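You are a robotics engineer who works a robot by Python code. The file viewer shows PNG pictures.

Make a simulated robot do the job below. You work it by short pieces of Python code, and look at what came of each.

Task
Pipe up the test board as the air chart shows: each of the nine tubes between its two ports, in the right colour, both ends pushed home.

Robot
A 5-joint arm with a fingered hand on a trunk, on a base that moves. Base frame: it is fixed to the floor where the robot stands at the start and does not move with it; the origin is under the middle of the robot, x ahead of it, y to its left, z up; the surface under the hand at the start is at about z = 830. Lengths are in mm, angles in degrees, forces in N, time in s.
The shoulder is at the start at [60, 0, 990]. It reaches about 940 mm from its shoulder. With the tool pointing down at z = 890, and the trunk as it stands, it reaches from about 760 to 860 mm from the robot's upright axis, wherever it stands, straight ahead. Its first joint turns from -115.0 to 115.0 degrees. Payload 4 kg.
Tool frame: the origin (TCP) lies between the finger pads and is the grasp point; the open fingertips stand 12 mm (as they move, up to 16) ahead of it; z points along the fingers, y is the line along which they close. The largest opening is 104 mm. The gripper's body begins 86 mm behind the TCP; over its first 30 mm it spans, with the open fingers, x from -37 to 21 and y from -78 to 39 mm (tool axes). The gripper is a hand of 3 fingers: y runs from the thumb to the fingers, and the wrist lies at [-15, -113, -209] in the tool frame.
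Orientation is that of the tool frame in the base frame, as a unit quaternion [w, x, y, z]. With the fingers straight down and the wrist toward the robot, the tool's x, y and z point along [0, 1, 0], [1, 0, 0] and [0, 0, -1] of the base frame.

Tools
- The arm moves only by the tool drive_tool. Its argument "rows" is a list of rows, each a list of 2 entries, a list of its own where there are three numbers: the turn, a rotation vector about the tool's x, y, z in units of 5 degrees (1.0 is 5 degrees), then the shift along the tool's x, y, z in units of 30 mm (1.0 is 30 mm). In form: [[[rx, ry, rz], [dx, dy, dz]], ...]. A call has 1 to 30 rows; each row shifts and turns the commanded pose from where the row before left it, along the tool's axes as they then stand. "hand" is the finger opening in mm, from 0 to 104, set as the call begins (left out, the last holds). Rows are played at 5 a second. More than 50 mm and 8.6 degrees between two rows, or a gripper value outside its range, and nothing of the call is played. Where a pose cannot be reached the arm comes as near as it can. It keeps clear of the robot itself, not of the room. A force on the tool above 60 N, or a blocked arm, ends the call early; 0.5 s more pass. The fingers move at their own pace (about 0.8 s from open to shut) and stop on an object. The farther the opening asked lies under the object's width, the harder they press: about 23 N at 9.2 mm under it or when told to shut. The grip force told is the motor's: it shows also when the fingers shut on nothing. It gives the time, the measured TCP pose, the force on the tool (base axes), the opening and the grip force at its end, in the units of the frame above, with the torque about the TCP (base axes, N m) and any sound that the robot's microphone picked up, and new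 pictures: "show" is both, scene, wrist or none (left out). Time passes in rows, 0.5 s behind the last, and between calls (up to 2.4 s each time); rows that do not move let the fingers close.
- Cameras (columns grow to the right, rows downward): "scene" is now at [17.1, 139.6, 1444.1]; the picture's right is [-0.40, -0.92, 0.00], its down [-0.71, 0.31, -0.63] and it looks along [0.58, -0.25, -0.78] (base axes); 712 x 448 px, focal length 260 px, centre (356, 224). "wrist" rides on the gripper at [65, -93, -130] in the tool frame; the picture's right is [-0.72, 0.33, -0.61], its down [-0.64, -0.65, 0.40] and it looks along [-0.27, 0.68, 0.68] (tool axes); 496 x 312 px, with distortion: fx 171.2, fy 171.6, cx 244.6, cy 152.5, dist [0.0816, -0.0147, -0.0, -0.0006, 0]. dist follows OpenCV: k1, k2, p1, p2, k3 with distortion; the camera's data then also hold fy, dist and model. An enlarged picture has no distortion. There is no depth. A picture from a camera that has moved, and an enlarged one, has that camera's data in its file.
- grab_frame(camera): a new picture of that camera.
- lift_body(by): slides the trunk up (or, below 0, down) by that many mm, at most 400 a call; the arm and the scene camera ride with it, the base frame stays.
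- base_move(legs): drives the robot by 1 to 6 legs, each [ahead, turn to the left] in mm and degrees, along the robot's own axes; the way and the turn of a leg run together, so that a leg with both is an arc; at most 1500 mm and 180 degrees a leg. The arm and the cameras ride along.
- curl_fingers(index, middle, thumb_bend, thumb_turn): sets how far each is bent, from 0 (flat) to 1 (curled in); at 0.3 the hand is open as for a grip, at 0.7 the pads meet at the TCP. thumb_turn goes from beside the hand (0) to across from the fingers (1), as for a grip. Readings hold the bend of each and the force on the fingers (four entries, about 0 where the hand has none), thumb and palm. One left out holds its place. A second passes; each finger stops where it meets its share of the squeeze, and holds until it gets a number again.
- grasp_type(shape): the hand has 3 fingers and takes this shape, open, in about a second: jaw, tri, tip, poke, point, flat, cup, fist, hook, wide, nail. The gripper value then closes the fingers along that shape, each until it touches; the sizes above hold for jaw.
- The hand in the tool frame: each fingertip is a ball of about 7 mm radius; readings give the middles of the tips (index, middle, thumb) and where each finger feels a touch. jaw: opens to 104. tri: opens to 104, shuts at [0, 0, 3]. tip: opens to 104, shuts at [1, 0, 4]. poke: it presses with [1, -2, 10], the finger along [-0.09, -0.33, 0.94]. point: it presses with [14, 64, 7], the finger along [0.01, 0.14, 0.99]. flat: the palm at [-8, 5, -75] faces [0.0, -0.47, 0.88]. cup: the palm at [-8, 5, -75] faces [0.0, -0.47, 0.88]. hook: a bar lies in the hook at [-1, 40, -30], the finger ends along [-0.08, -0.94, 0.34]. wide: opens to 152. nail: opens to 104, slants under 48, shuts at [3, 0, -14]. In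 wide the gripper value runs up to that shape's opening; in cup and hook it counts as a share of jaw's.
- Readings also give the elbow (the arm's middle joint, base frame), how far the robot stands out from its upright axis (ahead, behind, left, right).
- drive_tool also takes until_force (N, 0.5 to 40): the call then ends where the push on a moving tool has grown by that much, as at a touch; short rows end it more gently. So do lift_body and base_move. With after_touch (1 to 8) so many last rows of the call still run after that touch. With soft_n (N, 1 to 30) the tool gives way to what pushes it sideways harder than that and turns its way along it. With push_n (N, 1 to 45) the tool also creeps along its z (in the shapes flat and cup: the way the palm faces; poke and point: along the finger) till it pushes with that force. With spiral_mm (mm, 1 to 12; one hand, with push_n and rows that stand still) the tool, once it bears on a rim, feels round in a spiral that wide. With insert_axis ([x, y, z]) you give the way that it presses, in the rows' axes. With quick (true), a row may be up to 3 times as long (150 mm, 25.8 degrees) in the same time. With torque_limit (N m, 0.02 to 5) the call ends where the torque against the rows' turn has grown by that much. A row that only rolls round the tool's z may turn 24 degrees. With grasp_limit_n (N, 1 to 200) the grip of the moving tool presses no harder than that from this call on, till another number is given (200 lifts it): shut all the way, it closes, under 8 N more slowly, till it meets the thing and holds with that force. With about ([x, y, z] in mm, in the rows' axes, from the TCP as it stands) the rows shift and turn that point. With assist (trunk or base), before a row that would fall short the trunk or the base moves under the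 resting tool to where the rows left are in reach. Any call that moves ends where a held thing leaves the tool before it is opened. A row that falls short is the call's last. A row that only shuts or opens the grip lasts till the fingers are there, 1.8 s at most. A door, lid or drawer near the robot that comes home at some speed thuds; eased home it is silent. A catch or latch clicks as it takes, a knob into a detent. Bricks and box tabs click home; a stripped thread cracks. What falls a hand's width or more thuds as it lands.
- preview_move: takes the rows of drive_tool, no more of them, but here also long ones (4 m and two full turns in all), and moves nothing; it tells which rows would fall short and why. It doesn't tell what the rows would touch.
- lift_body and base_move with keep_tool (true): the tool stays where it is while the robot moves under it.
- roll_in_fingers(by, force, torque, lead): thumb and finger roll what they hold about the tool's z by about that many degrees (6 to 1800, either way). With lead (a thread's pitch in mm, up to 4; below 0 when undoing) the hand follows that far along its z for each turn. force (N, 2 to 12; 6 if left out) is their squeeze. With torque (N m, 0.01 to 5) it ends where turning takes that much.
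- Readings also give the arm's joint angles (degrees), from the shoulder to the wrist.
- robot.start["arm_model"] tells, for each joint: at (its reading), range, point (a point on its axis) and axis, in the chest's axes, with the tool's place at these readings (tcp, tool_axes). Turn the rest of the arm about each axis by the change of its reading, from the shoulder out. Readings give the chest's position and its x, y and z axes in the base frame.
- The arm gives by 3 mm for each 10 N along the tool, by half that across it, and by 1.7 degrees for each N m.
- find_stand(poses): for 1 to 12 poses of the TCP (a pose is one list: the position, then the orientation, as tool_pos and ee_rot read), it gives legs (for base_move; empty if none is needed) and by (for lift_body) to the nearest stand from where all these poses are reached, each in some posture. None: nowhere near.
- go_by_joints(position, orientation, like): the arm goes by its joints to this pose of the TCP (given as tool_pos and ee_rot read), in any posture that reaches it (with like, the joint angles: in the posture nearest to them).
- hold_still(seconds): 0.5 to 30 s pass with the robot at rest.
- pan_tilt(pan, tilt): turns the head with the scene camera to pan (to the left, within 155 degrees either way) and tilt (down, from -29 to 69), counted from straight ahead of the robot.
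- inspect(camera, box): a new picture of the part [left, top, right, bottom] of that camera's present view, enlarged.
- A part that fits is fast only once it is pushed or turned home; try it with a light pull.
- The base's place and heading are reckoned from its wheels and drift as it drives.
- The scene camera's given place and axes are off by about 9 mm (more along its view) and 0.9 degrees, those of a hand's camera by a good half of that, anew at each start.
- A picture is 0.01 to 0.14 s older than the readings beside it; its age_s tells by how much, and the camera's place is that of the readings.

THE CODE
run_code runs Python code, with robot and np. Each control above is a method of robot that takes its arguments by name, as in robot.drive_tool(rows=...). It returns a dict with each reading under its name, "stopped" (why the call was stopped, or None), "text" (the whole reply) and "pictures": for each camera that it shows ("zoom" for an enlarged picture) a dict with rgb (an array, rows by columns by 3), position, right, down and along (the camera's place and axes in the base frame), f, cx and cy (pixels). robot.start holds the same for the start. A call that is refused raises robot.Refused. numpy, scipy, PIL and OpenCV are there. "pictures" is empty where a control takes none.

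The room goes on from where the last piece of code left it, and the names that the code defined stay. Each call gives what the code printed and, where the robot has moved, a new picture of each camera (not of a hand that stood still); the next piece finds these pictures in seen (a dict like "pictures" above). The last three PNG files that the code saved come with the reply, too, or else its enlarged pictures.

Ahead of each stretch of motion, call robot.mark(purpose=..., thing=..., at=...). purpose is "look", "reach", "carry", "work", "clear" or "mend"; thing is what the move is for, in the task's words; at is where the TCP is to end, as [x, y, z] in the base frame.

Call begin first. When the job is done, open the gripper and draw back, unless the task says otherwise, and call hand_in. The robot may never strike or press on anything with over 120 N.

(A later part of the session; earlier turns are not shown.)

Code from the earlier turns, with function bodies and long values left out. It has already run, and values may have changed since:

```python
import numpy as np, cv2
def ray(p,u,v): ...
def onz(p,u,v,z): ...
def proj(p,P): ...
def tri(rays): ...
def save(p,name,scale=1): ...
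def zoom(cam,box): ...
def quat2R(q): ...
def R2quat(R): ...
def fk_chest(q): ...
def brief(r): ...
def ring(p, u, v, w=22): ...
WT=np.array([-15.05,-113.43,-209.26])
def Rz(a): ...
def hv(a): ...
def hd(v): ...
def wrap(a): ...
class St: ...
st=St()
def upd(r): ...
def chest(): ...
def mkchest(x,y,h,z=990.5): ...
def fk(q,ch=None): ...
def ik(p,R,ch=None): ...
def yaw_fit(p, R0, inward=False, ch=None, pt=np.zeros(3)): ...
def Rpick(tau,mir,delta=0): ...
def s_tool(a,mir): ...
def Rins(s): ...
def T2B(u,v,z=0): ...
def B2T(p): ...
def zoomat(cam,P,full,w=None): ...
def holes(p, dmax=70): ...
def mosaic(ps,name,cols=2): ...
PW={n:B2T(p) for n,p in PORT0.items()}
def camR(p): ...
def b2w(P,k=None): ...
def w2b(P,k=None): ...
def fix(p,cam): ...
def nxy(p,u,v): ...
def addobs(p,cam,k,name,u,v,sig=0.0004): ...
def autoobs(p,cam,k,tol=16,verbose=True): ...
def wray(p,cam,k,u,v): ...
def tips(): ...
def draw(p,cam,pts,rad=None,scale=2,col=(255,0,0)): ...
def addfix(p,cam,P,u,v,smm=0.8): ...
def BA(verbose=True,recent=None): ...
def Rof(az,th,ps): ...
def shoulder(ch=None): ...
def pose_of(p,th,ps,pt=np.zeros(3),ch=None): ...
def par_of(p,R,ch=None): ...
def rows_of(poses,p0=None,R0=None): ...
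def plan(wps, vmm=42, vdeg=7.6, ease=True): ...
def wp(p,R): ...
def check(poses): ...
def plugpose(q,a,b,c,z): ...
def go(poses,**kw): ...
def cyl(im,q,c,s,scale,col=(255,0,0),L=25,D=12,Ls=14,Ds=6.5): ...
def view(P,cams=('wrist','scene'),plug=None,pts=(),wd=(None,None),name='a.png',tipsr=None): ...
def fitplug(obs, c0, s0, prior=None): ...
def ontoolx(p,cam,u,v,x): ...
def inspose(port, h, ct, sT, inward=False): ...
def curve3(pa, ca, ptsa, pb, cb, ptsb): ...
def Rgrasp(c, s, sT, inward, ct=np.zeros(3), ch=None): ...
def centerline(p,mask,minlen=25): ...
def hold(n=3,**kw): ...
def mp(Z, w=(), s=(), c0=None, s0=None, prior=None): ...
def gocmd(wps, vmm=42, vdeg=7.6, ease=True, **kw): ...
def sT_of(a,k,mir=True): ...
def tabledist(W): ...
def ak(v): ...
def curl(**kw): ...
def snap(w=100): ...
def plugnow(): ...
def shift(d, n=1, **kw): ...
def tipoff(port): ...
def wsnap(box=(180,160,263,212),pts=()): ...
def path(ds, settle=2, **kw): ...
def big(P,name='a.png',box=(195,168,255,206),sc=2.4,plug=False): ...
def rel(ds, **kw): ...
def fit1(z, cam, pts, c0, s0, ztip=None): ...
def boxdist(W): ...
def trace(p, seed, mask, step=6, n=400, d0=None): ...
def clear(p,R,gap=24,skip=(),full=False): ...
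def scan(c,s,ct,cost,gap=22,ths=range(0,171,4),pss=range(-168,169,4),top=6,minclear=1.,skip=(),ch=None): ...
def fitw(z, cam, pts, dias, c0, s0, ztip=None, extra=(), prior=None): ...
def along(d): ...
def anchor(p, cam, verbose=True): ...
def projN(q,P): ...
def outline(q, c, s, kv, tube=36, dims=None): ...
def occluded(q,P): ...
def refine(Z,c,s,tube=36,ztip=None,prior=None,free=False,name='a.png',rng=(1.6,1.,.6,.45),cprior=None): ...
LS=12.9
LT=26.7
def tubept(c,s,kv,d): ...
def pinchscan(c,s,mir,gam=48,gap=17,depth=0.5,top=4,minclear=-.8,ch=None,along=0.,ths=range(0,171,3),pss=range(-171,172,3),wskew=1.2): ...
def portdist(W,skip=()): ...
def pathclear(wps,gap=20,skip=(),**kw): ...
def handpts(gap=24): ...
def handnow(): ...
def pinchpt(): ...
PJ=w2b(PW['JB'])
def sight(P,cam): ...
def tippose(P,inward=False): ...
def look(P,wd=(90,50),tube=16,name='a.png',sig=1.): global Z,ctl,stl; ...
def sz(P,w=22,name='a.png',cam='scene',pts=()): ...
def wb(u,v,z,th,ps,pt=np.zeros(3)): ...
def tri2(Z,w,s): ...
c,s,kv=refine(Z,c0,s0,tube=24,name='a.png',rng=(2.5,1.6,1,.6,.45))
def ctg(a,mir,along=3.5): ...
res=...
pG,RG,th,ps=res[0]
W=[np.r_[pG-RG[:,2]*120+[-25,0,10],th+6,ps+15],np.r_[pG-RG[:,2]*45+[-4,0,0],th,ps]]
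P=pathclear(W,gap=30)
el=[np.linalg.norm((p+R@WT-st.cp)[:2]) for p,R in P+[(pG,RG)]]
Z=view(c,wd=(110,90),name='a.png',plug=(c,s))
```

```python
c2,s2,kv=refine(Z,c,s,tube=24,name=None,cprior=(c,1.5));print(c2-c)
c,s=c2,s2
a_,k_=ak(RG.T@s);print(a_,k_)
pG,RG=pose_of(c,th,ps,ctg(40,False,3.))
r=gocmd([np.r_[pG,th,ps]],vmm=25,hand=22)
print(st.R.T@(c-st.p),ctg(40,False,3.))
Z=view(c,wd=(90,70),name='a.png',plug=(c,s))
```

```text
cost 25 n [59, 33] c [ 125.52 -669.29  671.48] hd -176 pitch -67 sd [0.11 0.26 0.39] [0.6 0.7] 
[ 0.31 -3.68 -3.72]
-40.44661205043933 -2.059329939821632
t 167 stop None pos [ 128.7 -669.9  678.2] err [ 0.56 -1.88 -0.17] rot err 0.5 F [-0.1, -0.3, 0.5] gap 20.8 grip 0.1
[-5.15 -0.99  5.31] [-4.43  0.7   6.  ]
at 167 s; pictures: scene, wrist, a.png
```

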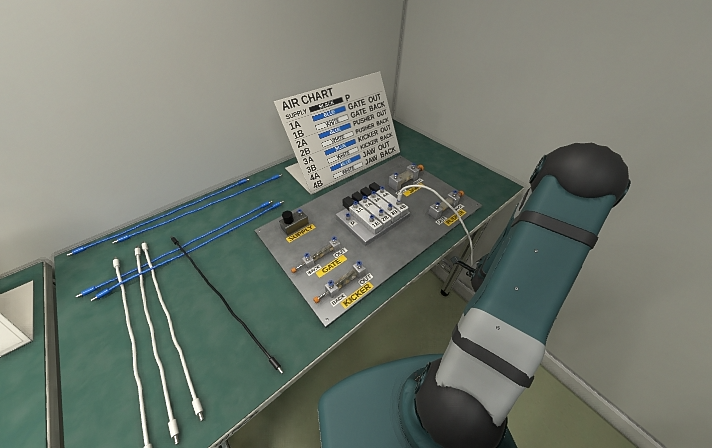

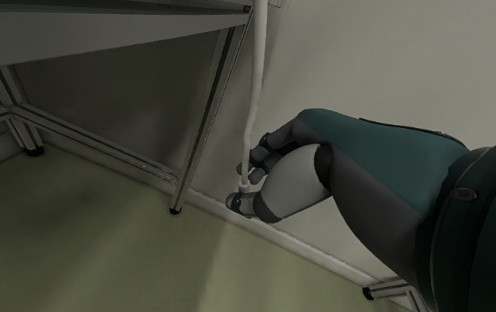

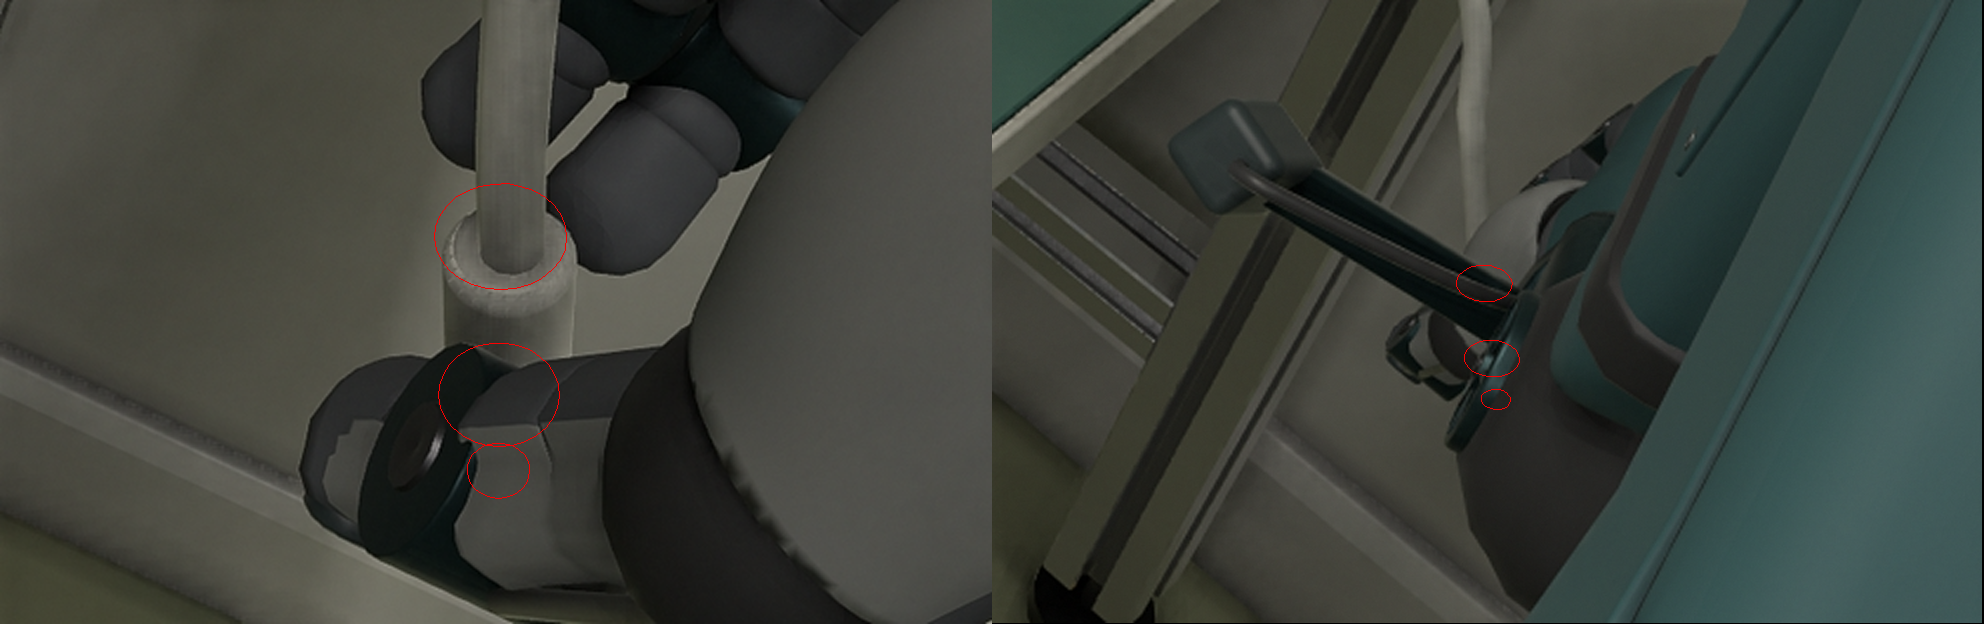

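```python
cold=np.array([125.21,-665.61,675.2]);q=fix(Z['wrist'],'wrist')
for cc in (cold,c): print(proj(q,cc-12.5*s)*2, st.R.T@(cc-st.p))
c3,s3,kv=refine({'wrist':Z['wrist']},(c+cold)/2+[0,1,-1],s,tube=24,name='a.png',rng=(2.,1.2,.6,.45))
print(st.R.T@(c3-st.p),ak(st.R.T@s3),st.r['fingertips'])
```

```text
[515.23 245.21] [-4.72 -4.02  1.05]
[500.49 235.27] [-5.15 -0.99  5.31]
cost 4 n [35] c [ 126.42 -665.39  677.  ] hd -152 pitch -65 sd [0.41 1.14 1.2 ] [3.2 2.4] 
[-3.05 -4.2  -0.33] (np.float64(-37.77965351429133), np.float64(7.256828995598055)) [[5.9, 18.0, 4.1], [-11.1, 18.5, 4.3], [-0.4, -19.2, 2.2]]
at 167 s; pictures: a.png
```

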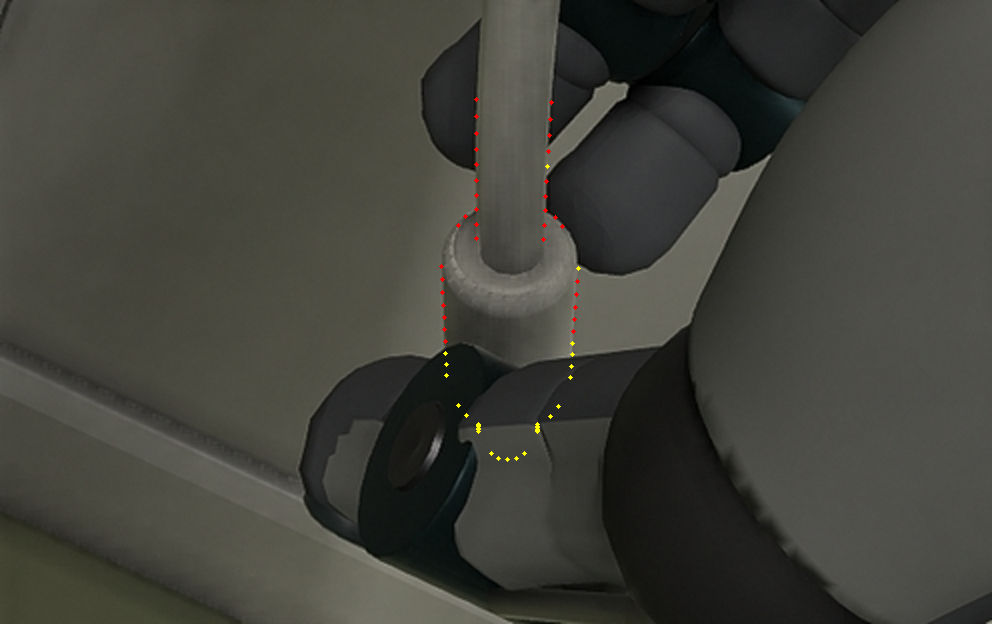

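```python
d=st.R@np.array([0.3,-4.,-3.8]);pG=st.cmd[0]+d
r=gocmd([np.r_[pG,th,ps]],hand=15,grasp_limit_n=10)
print(r['fingertips'],r['finger forces'])
r=curl(index=.745,middle=.745,thumb_bend=.675)
Z=view(c,wd=(90,70),name='a.png')
```

```text
t 168 stop None pos [ 129.2 -664.2  681.7] err [ 1.19 -0.74  0.21] rot err 0.5 F [0.3, -0.3, -0.4] gap 18.2 grip 5.7
[[5.9, 15.0, 4.1], [-10.3, 17.4, 3.4], [0.1, -14.7, 1.4]] [0.1, 0.0, 0.0, 0.0, 0.0, 0.1]
t 169 None gap 3.4 grip 6.5 [0.72, 0.72, 0.66, 1.0] [3.4, 3.0, 0.0, 0.0, 6.4, 0.1] [[6.2, 2.2, 0.6], [-10.1, 5.7, 0.3], [0.2, -14.2, 2.7]] [[3.0, -1.2, -1.5], [-8.9, 1.2, 2.9], [-0.4, -10.0, 2.2]]
at 169 s; pictures: scene, wrist, a.png
```

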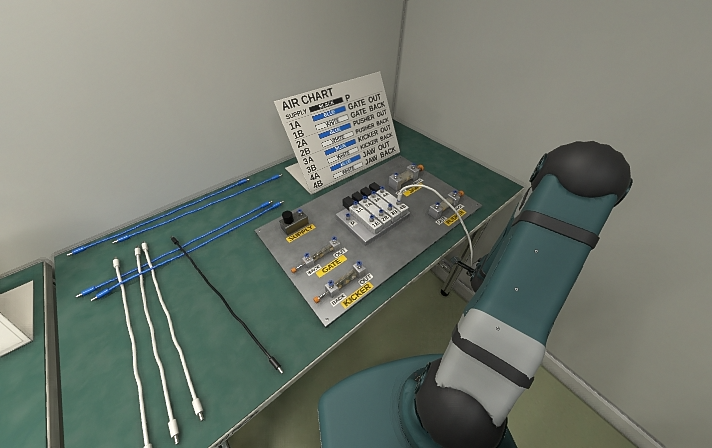

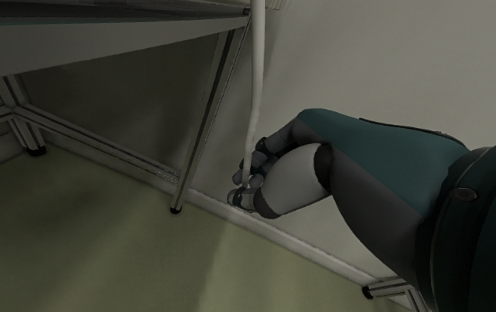

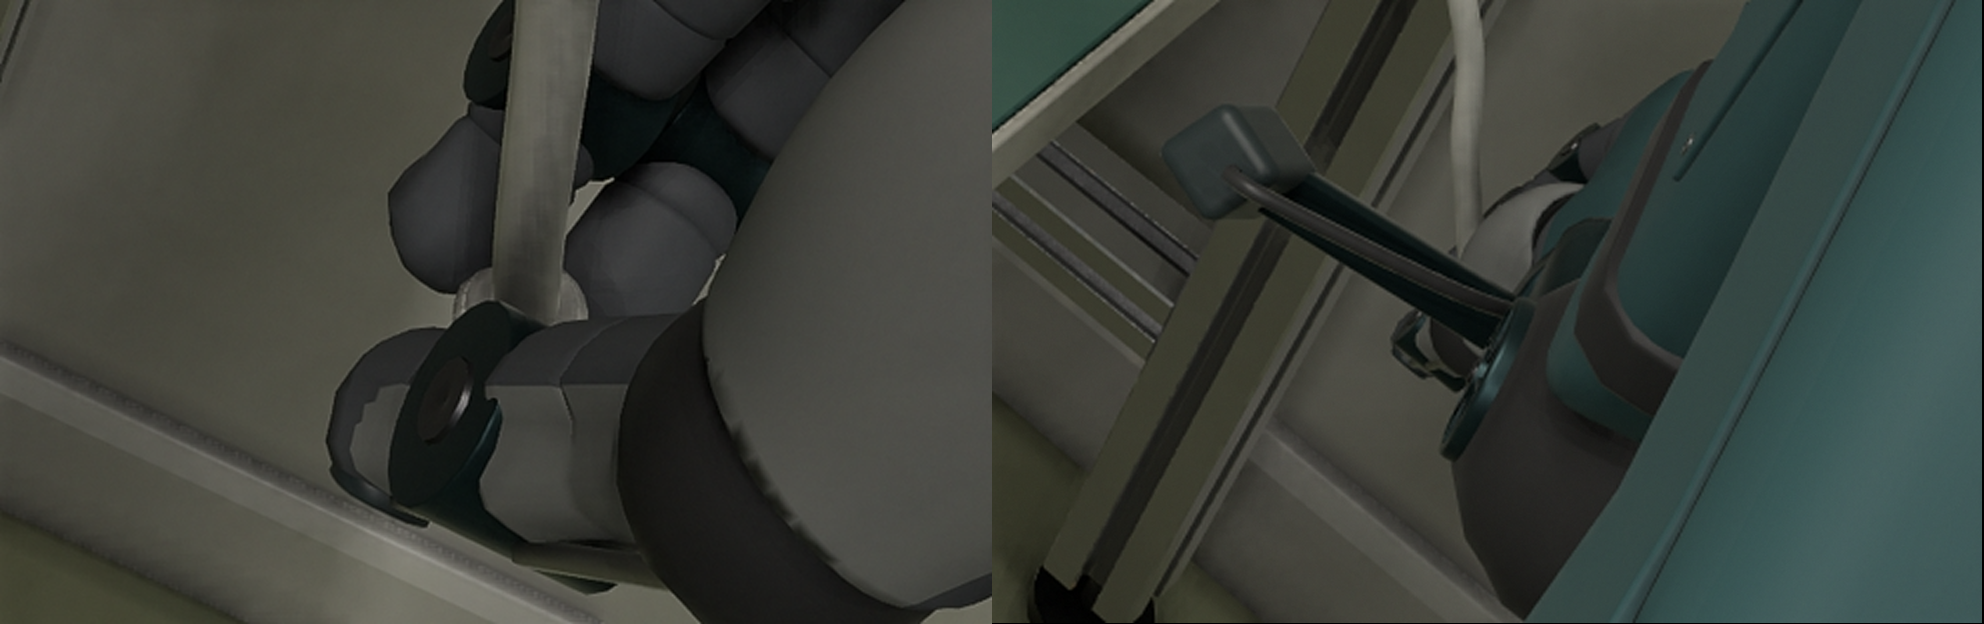

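```python
def axis_touch(r=None,rad=5.95):
    r=r or st.r;F=np.array(r['fingertips'],float);T=r['touch']
    if T is None or any(t is None for t in T[:3]): return None
    T=np.array(T[:3],float);N=T-F;N/=np.linalg.norm(N,axis=1)[:,None];A=T+N*rad;m=A.mean(0)
    d=np.linalg.svd(A-m)[2][0];d*=np.sign(d[2]);return m,d,A
m,d,A=axis_touch();print(m,ak(d),A)
q=fix(Z['wrist'],'wrist');o,dr=ray(q,521/2,312/2)
Pm,e=tri([(o,dr),(st.p+st.R@m,st.R@d)]);rear=st.R.T@(Pm-st.p);print('rear',rear,e,(rear-m)@d)
stl=d.copy();ctl=m+((rear-m)@d+12.9)*d;print(ctl)
pI,RI=inspose('JB',14,ctl,stl);wI=wp(pI,RI);print(wI,b2w(pI))
W=[np.r_[st.p+w2b(np.array([-22,-8,110.]))-w2b(np.zeros(3)),44,30],wb(215,-715,950,45,38),wb(400,-765,995,45,45),np.r_[pI+[-12,-6,22],wI[3:]],wI]
P=pathclear(W,gap=8)
print([round(np.linalg.norm(p-w2b(PW['4B'])-[0,0,26])) for p,R in P])
```

```text
[-3.17 -4.37  1.12] (np.float64(-36.85972648840856), np.float64(6.075813605130724)) [[-0.72 -5.15 -3.94]
 [-7.56 -3.82  5.8 ]
 [-1.24 -4.15  1.5 ]]
rear [ 1.4  -5.08 -6.09] [0.6951394020583571, 0.695139402058307] -8.535037810610328
[-5.78 -3.91  4.59]
[ 468.73 -745.59  945.85   44.36   56.53] [ 553.06 -715.58  945.85]
n 18 all ok True qmin [ 20.   5.   0.  86.   0. -42.  25.] qmax [ 50.  39.   0. 137.   0.  19.  57.]
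[10.8, 39.4, 69.8, 69.1, 69.1, 82.8, 105.8, 121.2, 124.1, 107.7, 99.3, 99.7, 106.4, 115.1, 94.1, 66.7, 43.3, 30.0]
[365, 351, 337, 323, 312, 304, 300, 295, 282, 270, 259, 250, 238, 226, 216, 210, 206, 204]
at 169 s; pictures: none, as the robot has not moved
```

```python
robot.mark(purpose='carry',thing='white tube to JAW BACK',at=pI.tolist())
r=gocmd(W);print(r['fingertips'],r['touch'],r['finger forces'])
a=axis_touch()
if a: print(a[0],ak(a[1]))
Z=view(PJ+[0,0,18],wd=(110,50),name='a.png',plug=plugnow(),pts=[PJ])
```

```text
t 171 stop stopped in row 7: the held thing left the tool; the commanded pose is now the measured one pos [ 115.2 -684.3  879.7] err [-353.53   61.29  -66.15] rot err 20.8 F [-0.4, 0.3, 0.2] gap 0.0 grip 2.5
[[5.6, -1.9, -1.9], [-10.9, 4.1, -1.4], [-0.3, -13.2, 3.3]] [[1.6, -6.6, -2.2], [-10.0, -1.3, -0.4], [-1.8, -11.0, -3.5]] [0.5, 1.5, 0.1, 0.0, 1.5, 0.1]
[-4.77 -9.14 -3.62] (np.float64(-35.137274994789976), np.float64(12.823818201668544))
at 171 s; pictures: scene, wrist, a.png
```

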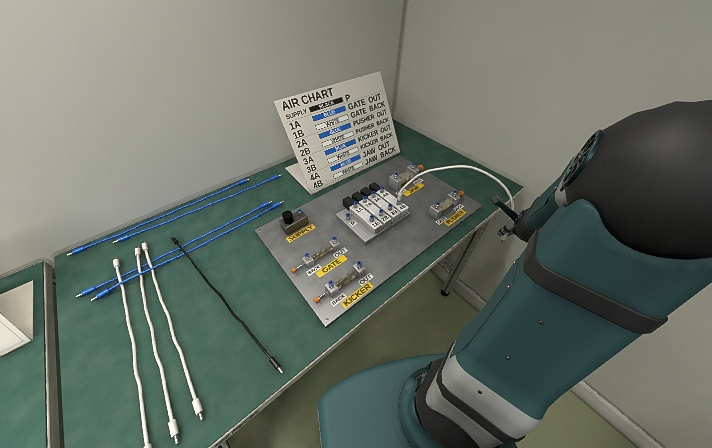

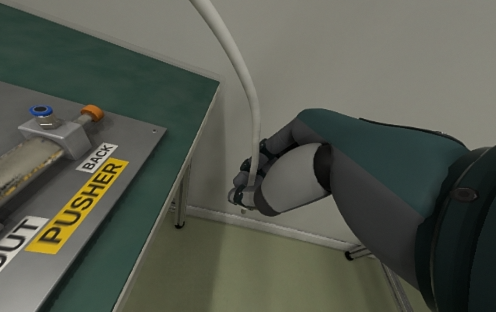

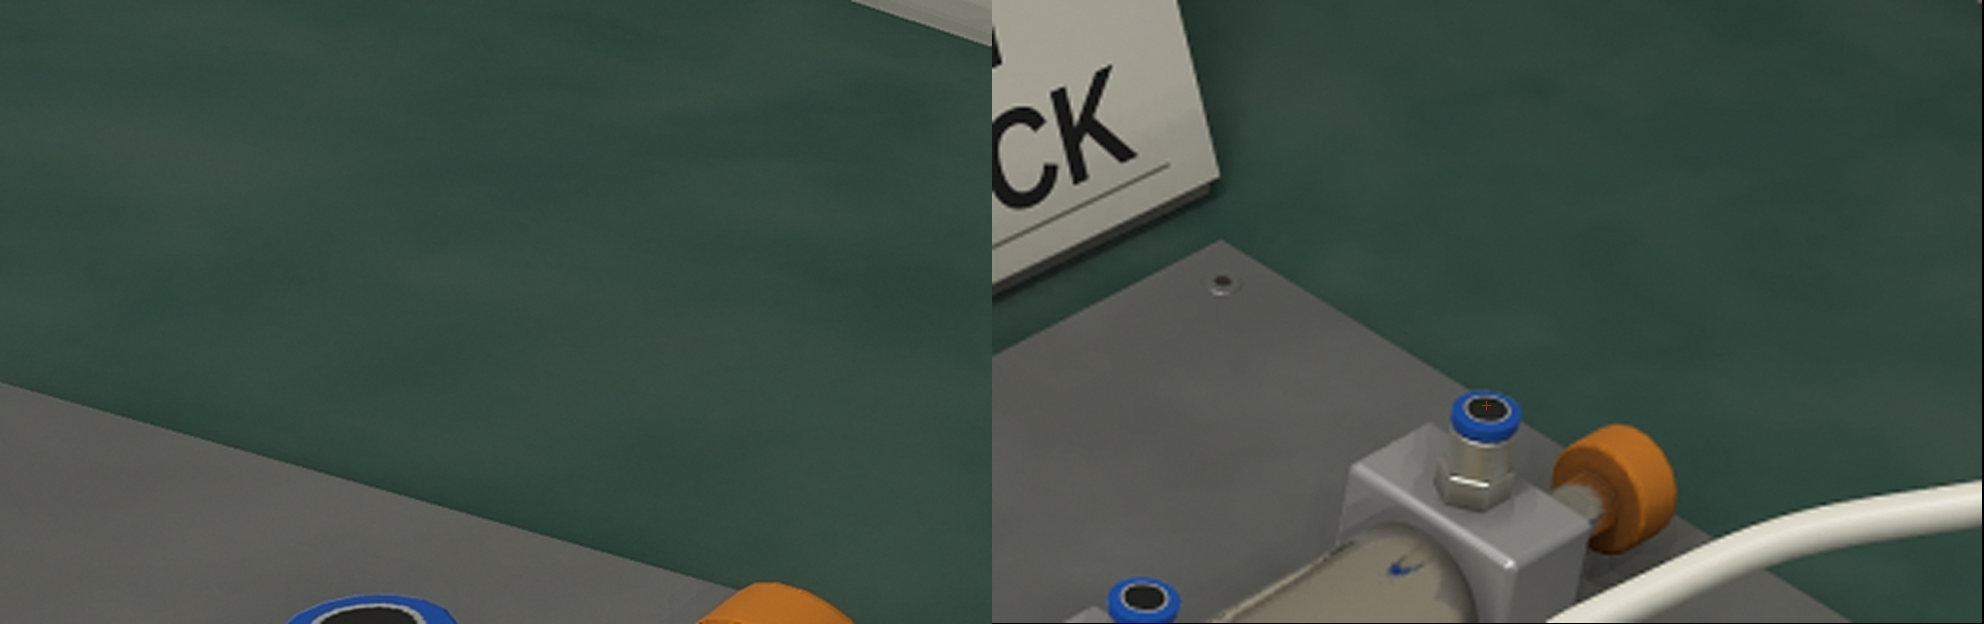

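```python
Z=view(st.p,wd=(90,50),name='a.png')
r=hold(1)
```

```text
t 173 None gap 0.0 grip 0.1 [0.0, 0.1, 0.1, 0.0, 0.1, 0.0] [[5.6, -1.9, -1.9], [-10.2, 3.0, -2.0], [-0.3, -13.2, 3.3]] None [-0.21, -0.16, 0.23]
at 173 s; pictures: scene, wrist, a.png
```

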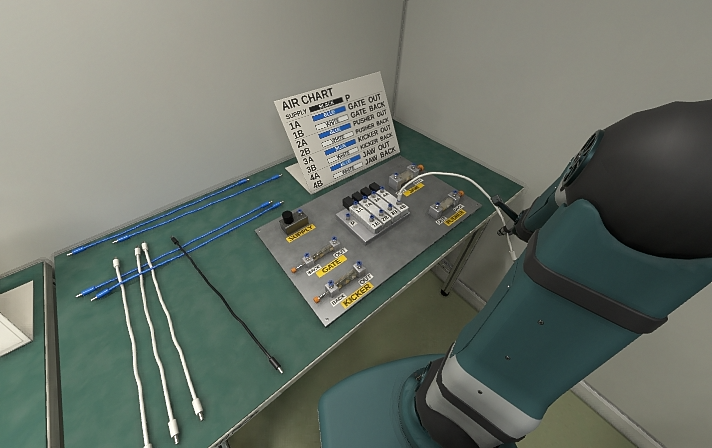

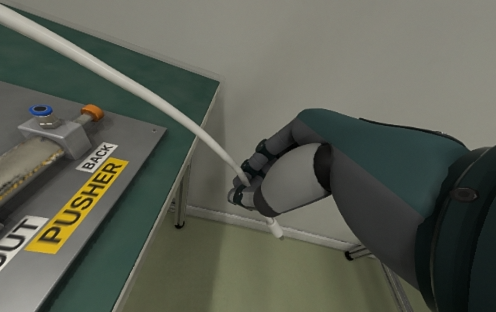

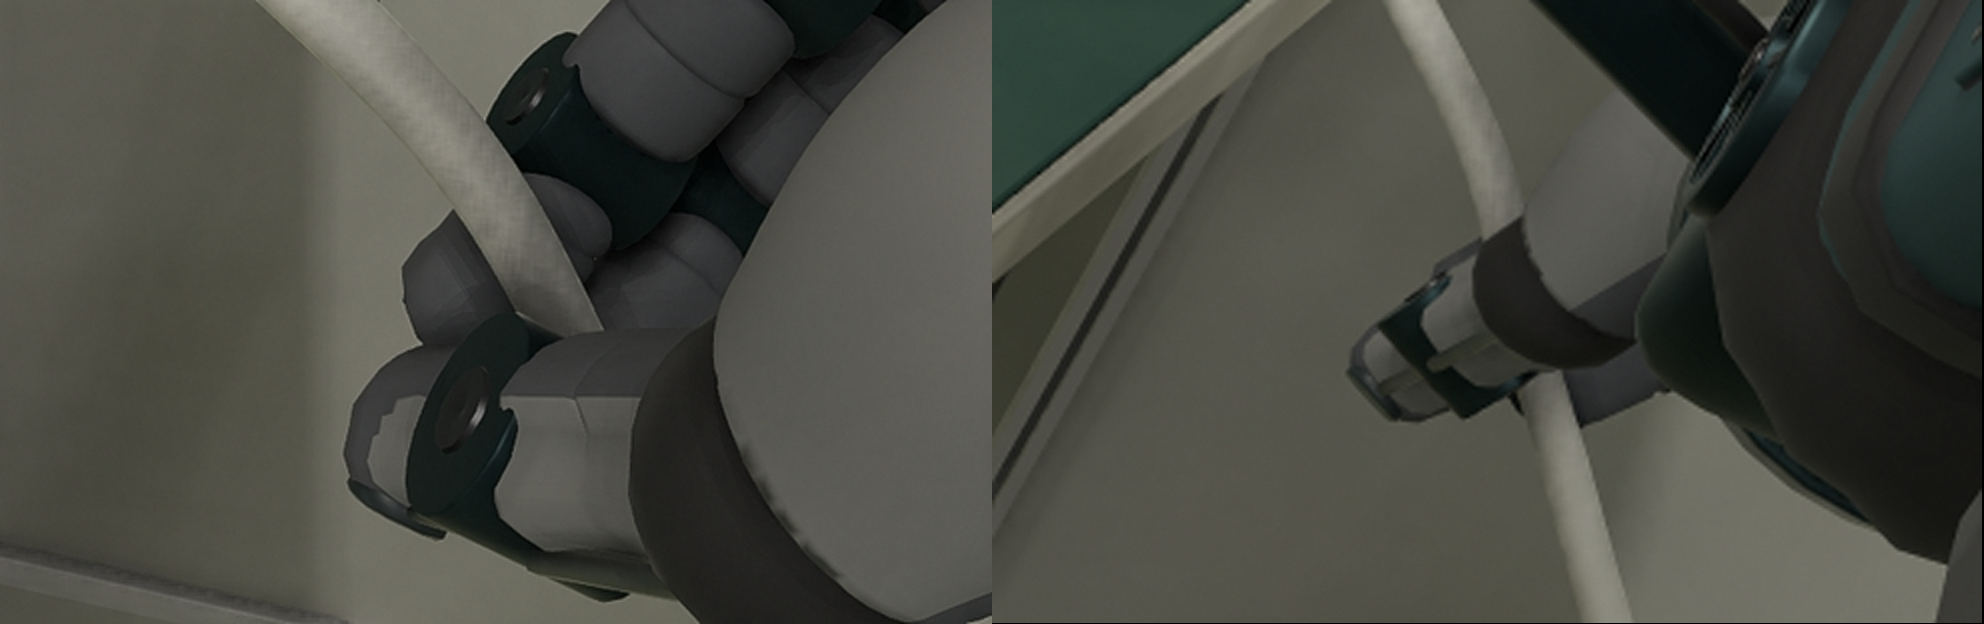

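```python
st.cmd=None
W=[wb(196,-672,810,43,28),wb(200,-664,735,42,25)]
P=pathclear(W,gap=30)
robot.mark(purpose='mend',thing='white tube plug for JAW BACK',at=W[-1][:3].tolist())
r=gocmd(W)
r=upd(robot.grasp_type(shape='tip'));print(r['text'])
```

```text
n 5 all ok True qmin [ 48.  12.   0. 135.   0. -39.  25.] qmax [ 49.  33.   0. 139.   0. -13.  32.]
[63.2, 59.5, 57.7, 39.4, 27.5]
t 174 stop None pos [ 120.2 -656.5  736.4] err [-2.77  1.    1.4 ] rot err 0.4 F [0.8, 0.2, 0.0] gap 0.0 grip 0.1
clock: 175.2
tool_pos: [120.2, -656.5, 736.4]
ee_rot: [0.079, 0.982, -0.08, 0.151]
wrist_force: [-0.4, 0.0, -0.2]
ft_torque: [0.0, 0.0, 0.01]
finger_gap: 95.7
grip_force: 0.0
shape: tip
bend: [0.33, 0.92, 0.31, 0.98]
finger forces: [0.1, 0.0, 0.0, 0.1, 0.0, 0.0]
fingertips: [[0.3, 54.5, 4.6], [-9.0, -5.0, -45.0], [-0.1, -56.8, 1.9]]
joint angles: [47.7, 32.1, 0.0, 138.3, 0.0, -38.1, 24.7]
elbow: [53.9, -411.5, 1258.6]
trunk travel left (down, up): [-503.0, 487.0]
robot x, y, heading: [-32.2, -171.9, -32.8]
stands out: [427.0, 286.0, 326.0, 385.0]
chest position: [-32.0, -169.1, 990.0]
chest axes: [[0.8381, -0.5455, 0.0], [0.5455, 0.8381, 0.0], [0.0, 0.0, 1.0]]
head pan, tilt: [-12.0, 47.9]
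at 175 s; pictures: scene, wrist
```

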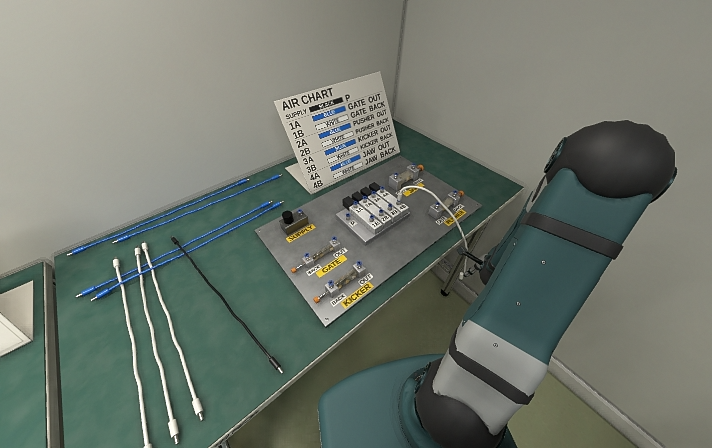

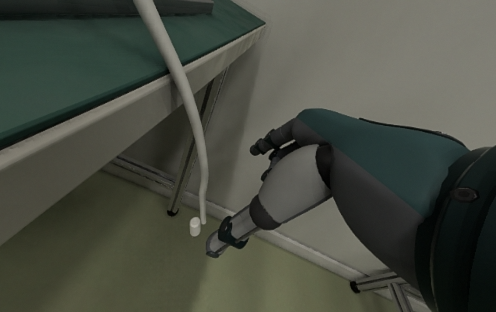

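```python
Z=view(c,wd=(130,100),name='a.png',plug=(c,s))
```

```text
at 177 s; pictures: a.png
```

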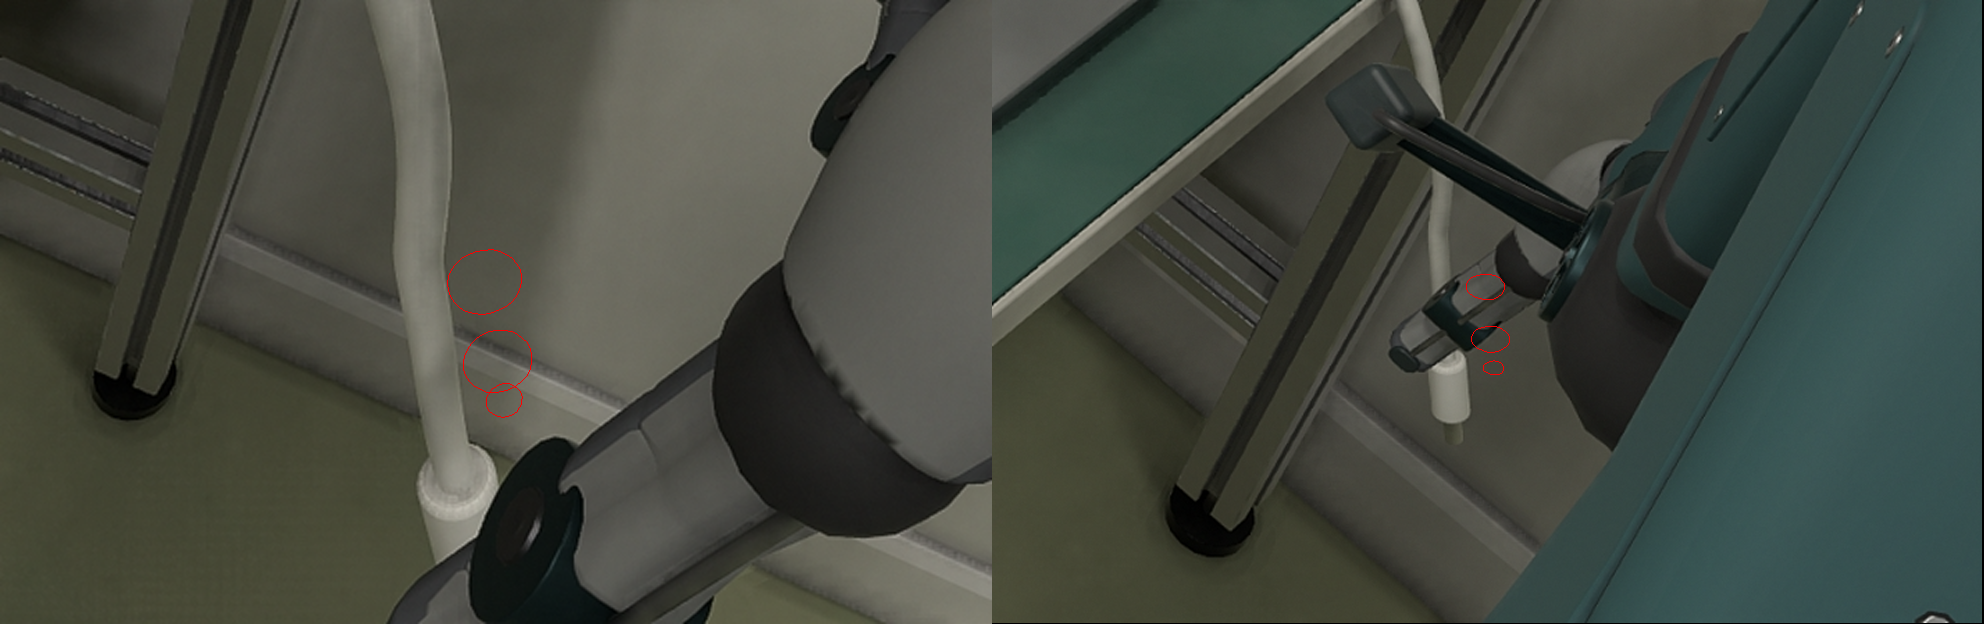

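```python
c0=tri2(Z,(457,482),(1448,362))+12.9*s
c,s,kv=refine(Z,c0,s,tube=24,name='b.png',rng=(2.5,1.6,1,.6,.45));print(b2w(c))
Zprev=Z
def ctp(a,mir,along=0.,dn=0.):
    sT=s_tool(a,mir);n=np.array([-sT[2],0,sT[0]]);n*=np.sign(n[2]);return np.array([.3,0,3.5])+along*sT+dn*n
res=scan(c,s,ctp(38,False),lambda a,k,th,ps:abs(a+38)*.7+abs(k)*1.5,gap=26,ths=range(20,70,1),pss=range(-10,50,1),top=3,minclear=5)
```

```text
board [ 200.66 -645.81  675.49] err [0.2 0.2]
cost 24 n [33, 32] c [ 121.97 -637.37  669.58] hd 172 pitch -65 sd [0.13 0.82 1.26] [0.9 1.6] 
[ 196.9  -644.09  669.58]
e 0.4 th 51 ps 22 a -38 k -0 (7.9, [68.0, -100.0, -137.0]) [ 47.  41.   0. 134.   0. -34.  22.]
e 0.7 th 52 ps 21 a -38 k 0 (7.0, [68.0, -100.0, -137.0]) [ 47.  40.   0. 133.   0. -32.  21.]
e 1.0 th 51 ps 21 a -38 k -1 (7.7, [68.0, -100.0, -137.0]) [ 47.  41.   0. 134.   0. -34.  21.]
at 177 s; pictures: b.png
```

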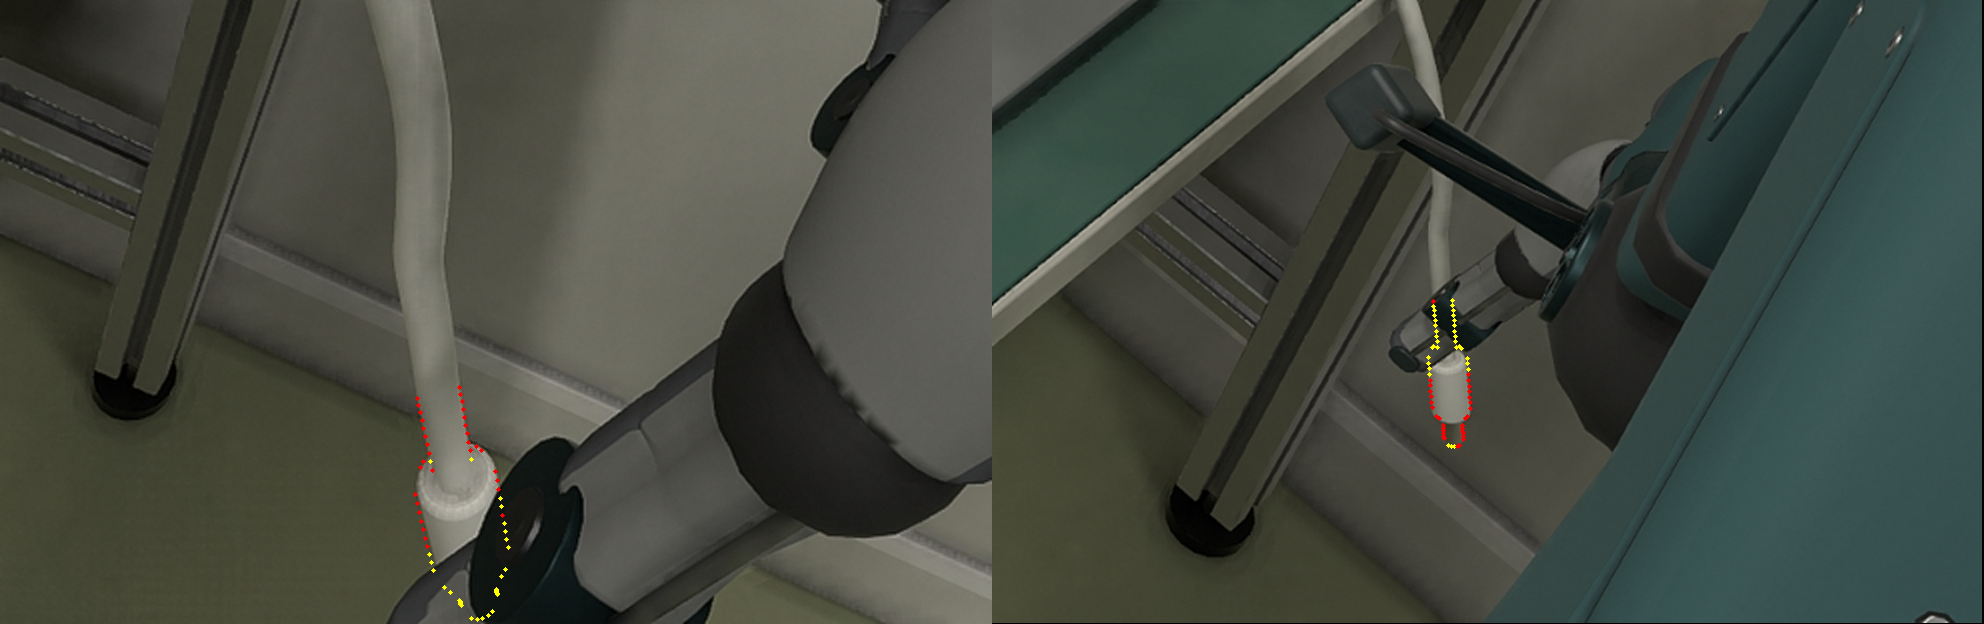

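```python
pG,RG,th,ps=res[0]
robot.mark(purpose='reach',thing='white tube plug for JAW BACK',at=pG.tolist())
r=gocmd([np.r_[pG-RG[:,2]*30,th,ps],np.r_[pG,th,ps]],vmm=30,hand=30);print(r['fingertips'])
Z=view(c,wd=(90,70),name='a.png',plug=(c,s),pts=tips())
```

```text
t 178 stop None pos [ 118.7 -638.6  672.9] err [-2.16 -1.37 -0.01] rot err 0.4 F [-0.2, 0.3, 0.2] gap 42.0 grip 2.4
[[-0.5, 25.2, 3.9], [-9.0, -4.0, -47.0], [0.2, -29.9, 3.8]]
at 178 s; pictures: scene, wrist, a.png
```

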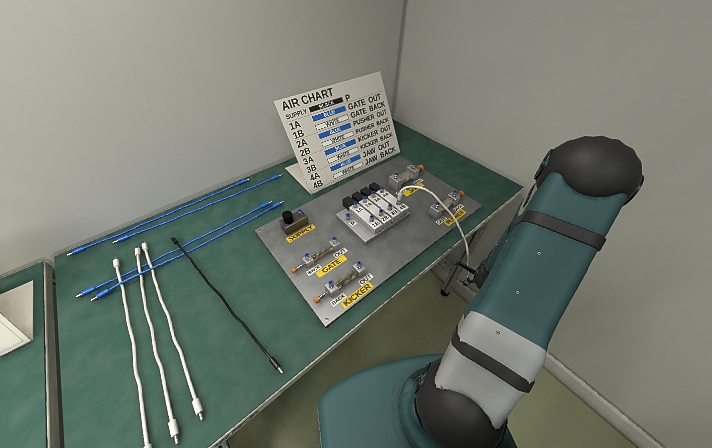

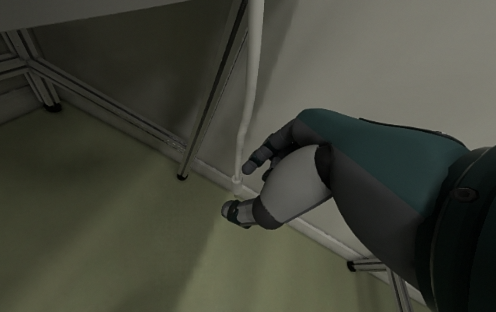

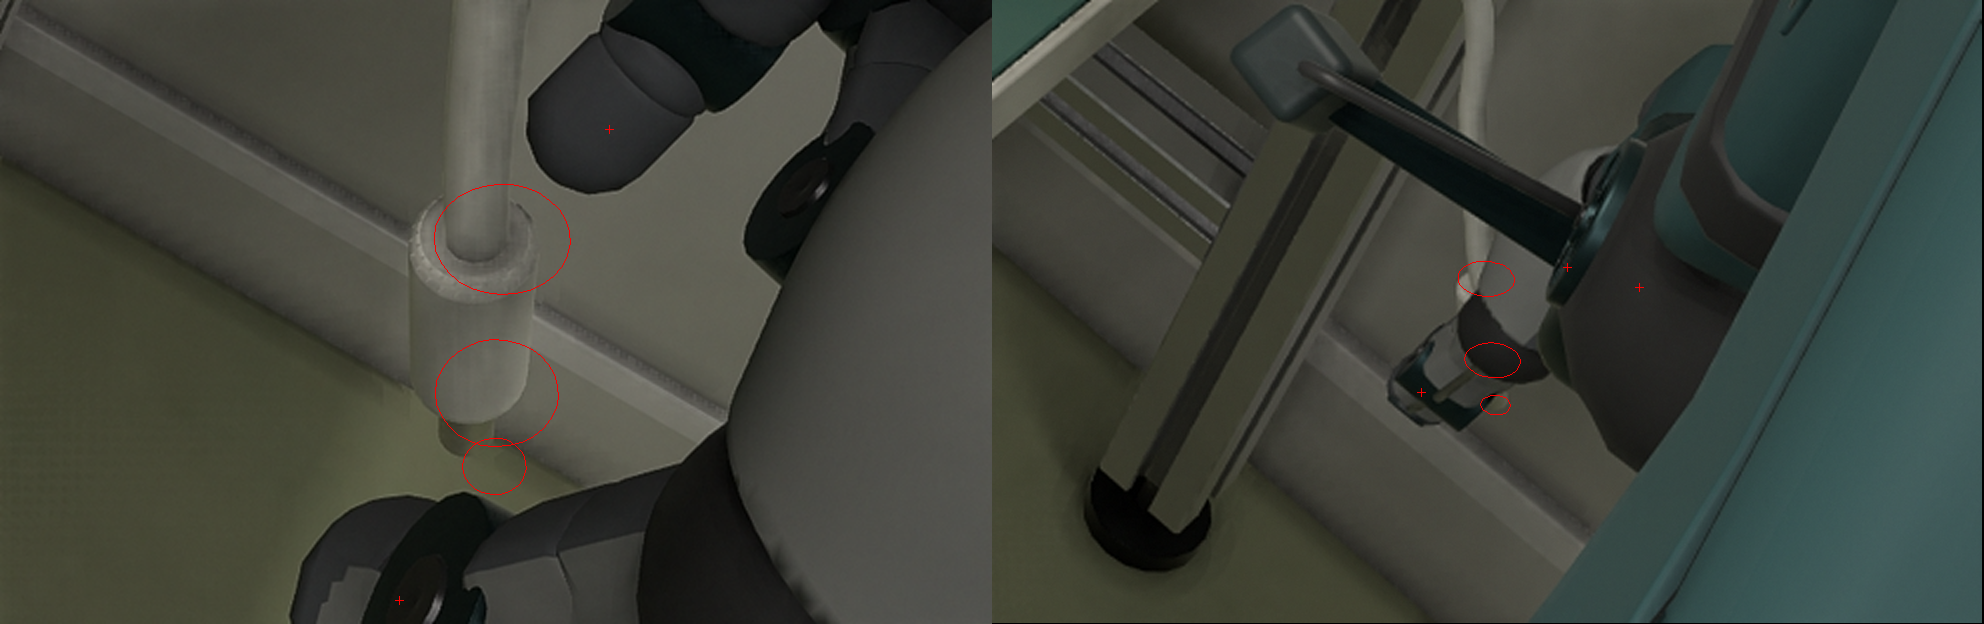

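```python
Z=view(c,wd=(70,50),name=None or 'c.png')
q=fix(Z['wrist'],'wrist')
c1=c+(np.array(q['right'])*-2.4)
c3,s3,kv=refine({'wrist':Z['wrist']},c1,s,tube=20,name='a.png',rng=(2.,1.2,.6,.45))
print(st.R.T@(c3-st.p),ak(st.R.T@s3),st.R.T@(c-st.p))
```

```text
cost 8 n [30] c [ 122.63 -642.99  662.32] hd 153 pitch -63 sd [0.58 1.35 2.06] [0.8 0.9] 
[ 1.92  3.89 11.31] (np.float64(-39.108700693065906), np.float64(-8.342080411875052)) [ 2.23 -1.63  3.94]
at 178 s; pictures: c.png, a.png
```

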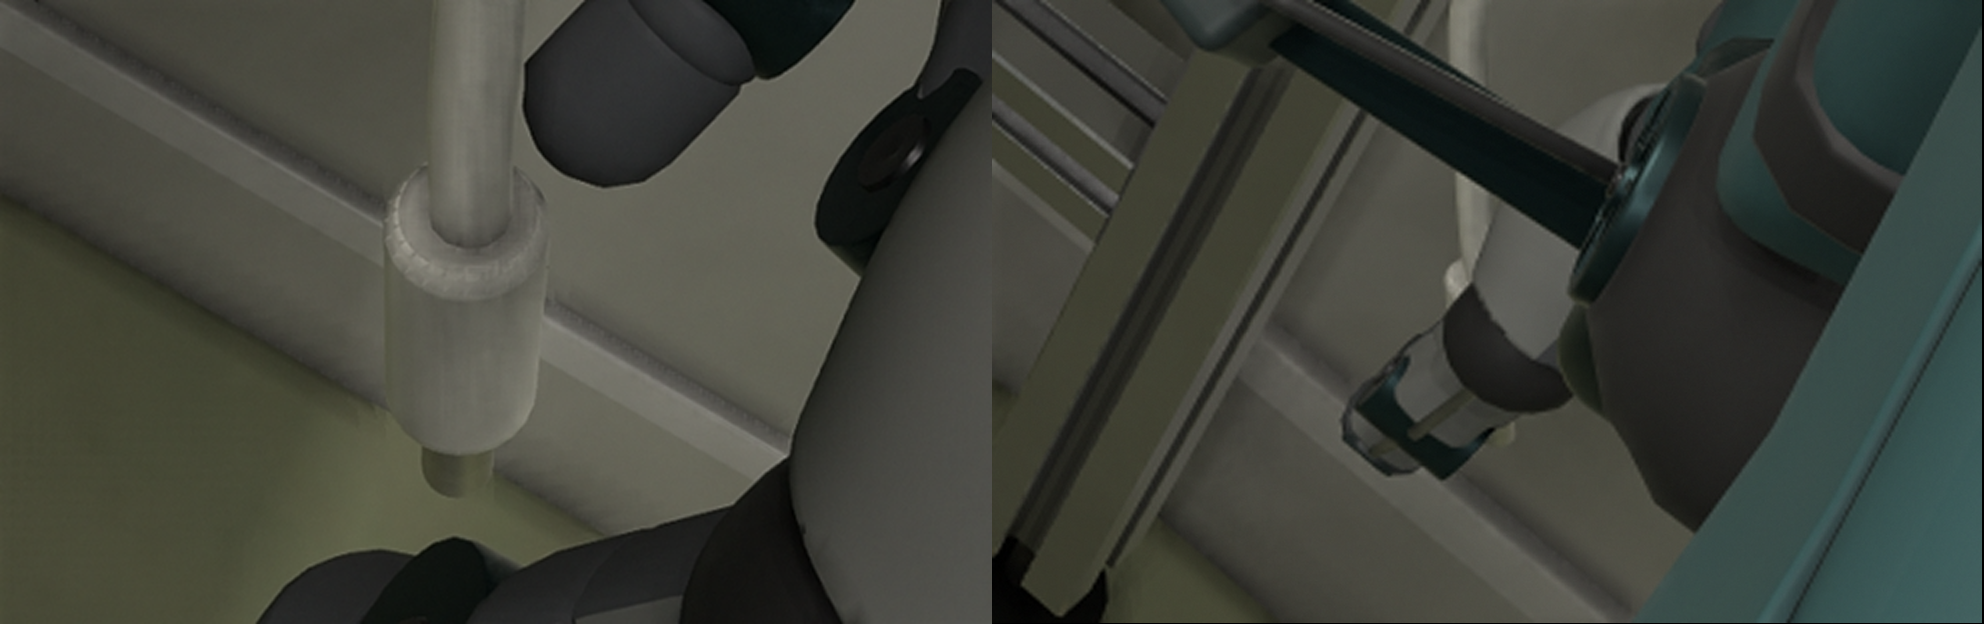

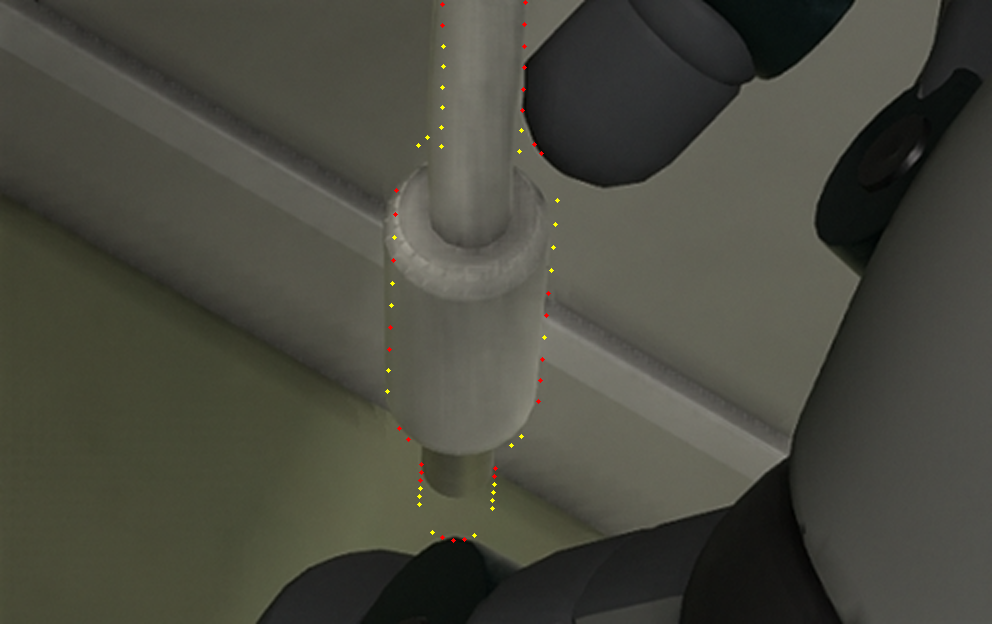

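```python
obs=[(Z['wrist'],'wrist',-LS,468/2,226/2,.4),(Z['wrist'],'wrist',LT,457/2,468/2,.4),(Zprev['wrist'],'wrist',-LS,457/2,482/2,.5),(Zprev['scene'],'scene',-LS,(1448-992)/1.39,362/1.39,.6),(Zprev['scene'],'scene',LT,(1453-992)/1.39,438/1.39,.6),(Z['scene'],'scene',LT,(1500-992)/1.39,438/1.39,.7)]
c4,s4=fitplug(obs,c,s,None)
print(st.R.T@(c4-st.p),ak(st.R.T@s4))
q=fix(Z['wrist'],'wrist');print('depth from width',q['f']*11.9/(161/2),(c4-11*s4-q['position'])@q['along'])
im=draw(Z['wrist'],'wrist',[],None,2);cyl(im,q,c4,s4,2,L=25.8,D=11.9,Ds=6);save(im,'a.png')
```

```text
fit cost 8.0
[ 0.33  2.98 12.56] (np.float64(-34.03064515560675), np.float64(5.7481217859122555))
depth from width 179.88956521739132 177.21779577578013
at 178 s; pictures: a.png
```

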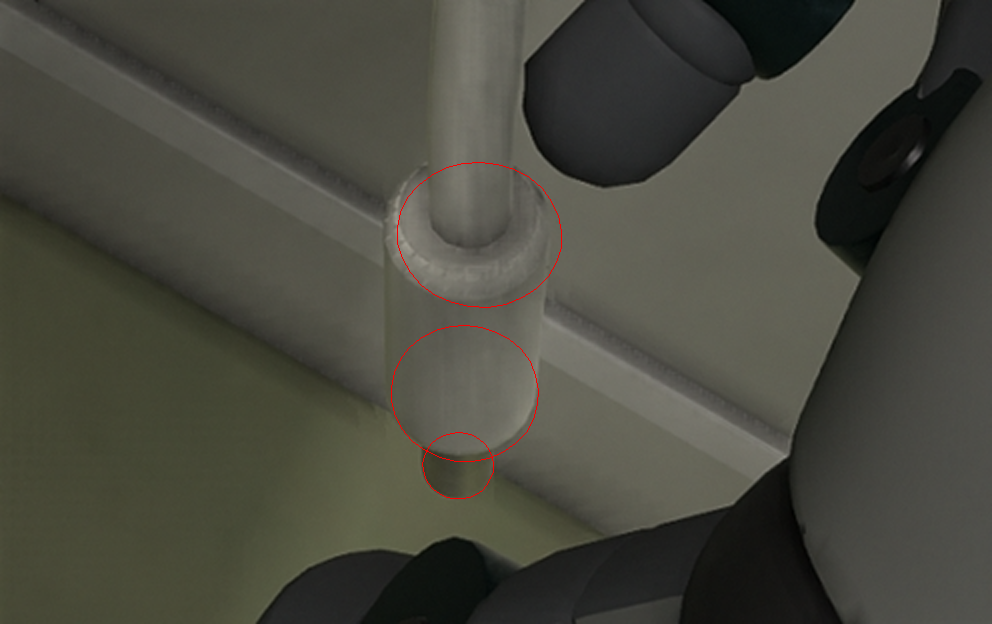

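```python
c=st.p+st.R@np.array([1.,3.5,13.2]);s=s4
pG=st.cmd[0]+st.R@(np.array([1.,3.5,13.2])-ctp(34,False,1.))
r=gocmd([np.r_[pG,th,ps]],vmm=30,hand=18,grasp_limit_n=200);print(r['fingertips'],st.R.T@(c-st.p))
Z=view(c,cams=('wrist',),wd=(70,),name='a.png',plug=(c,s),pts=tips())
```

```text
t 179 stop None pos [ 121.9 -639.9  665.5] err [-1.74  1.19  0.95] rot err 0.3 F [0.5, 0.8, 0.5] gap 22.3 grip 12.4
[[0.7, 16.8, 2.8], [-9.0, -4.0, -47.0], [-0.3, -19.5, 3.3]] [-0.57  2.6   5.23]
at 179 s; pictures: scene, wrist, a.png
```

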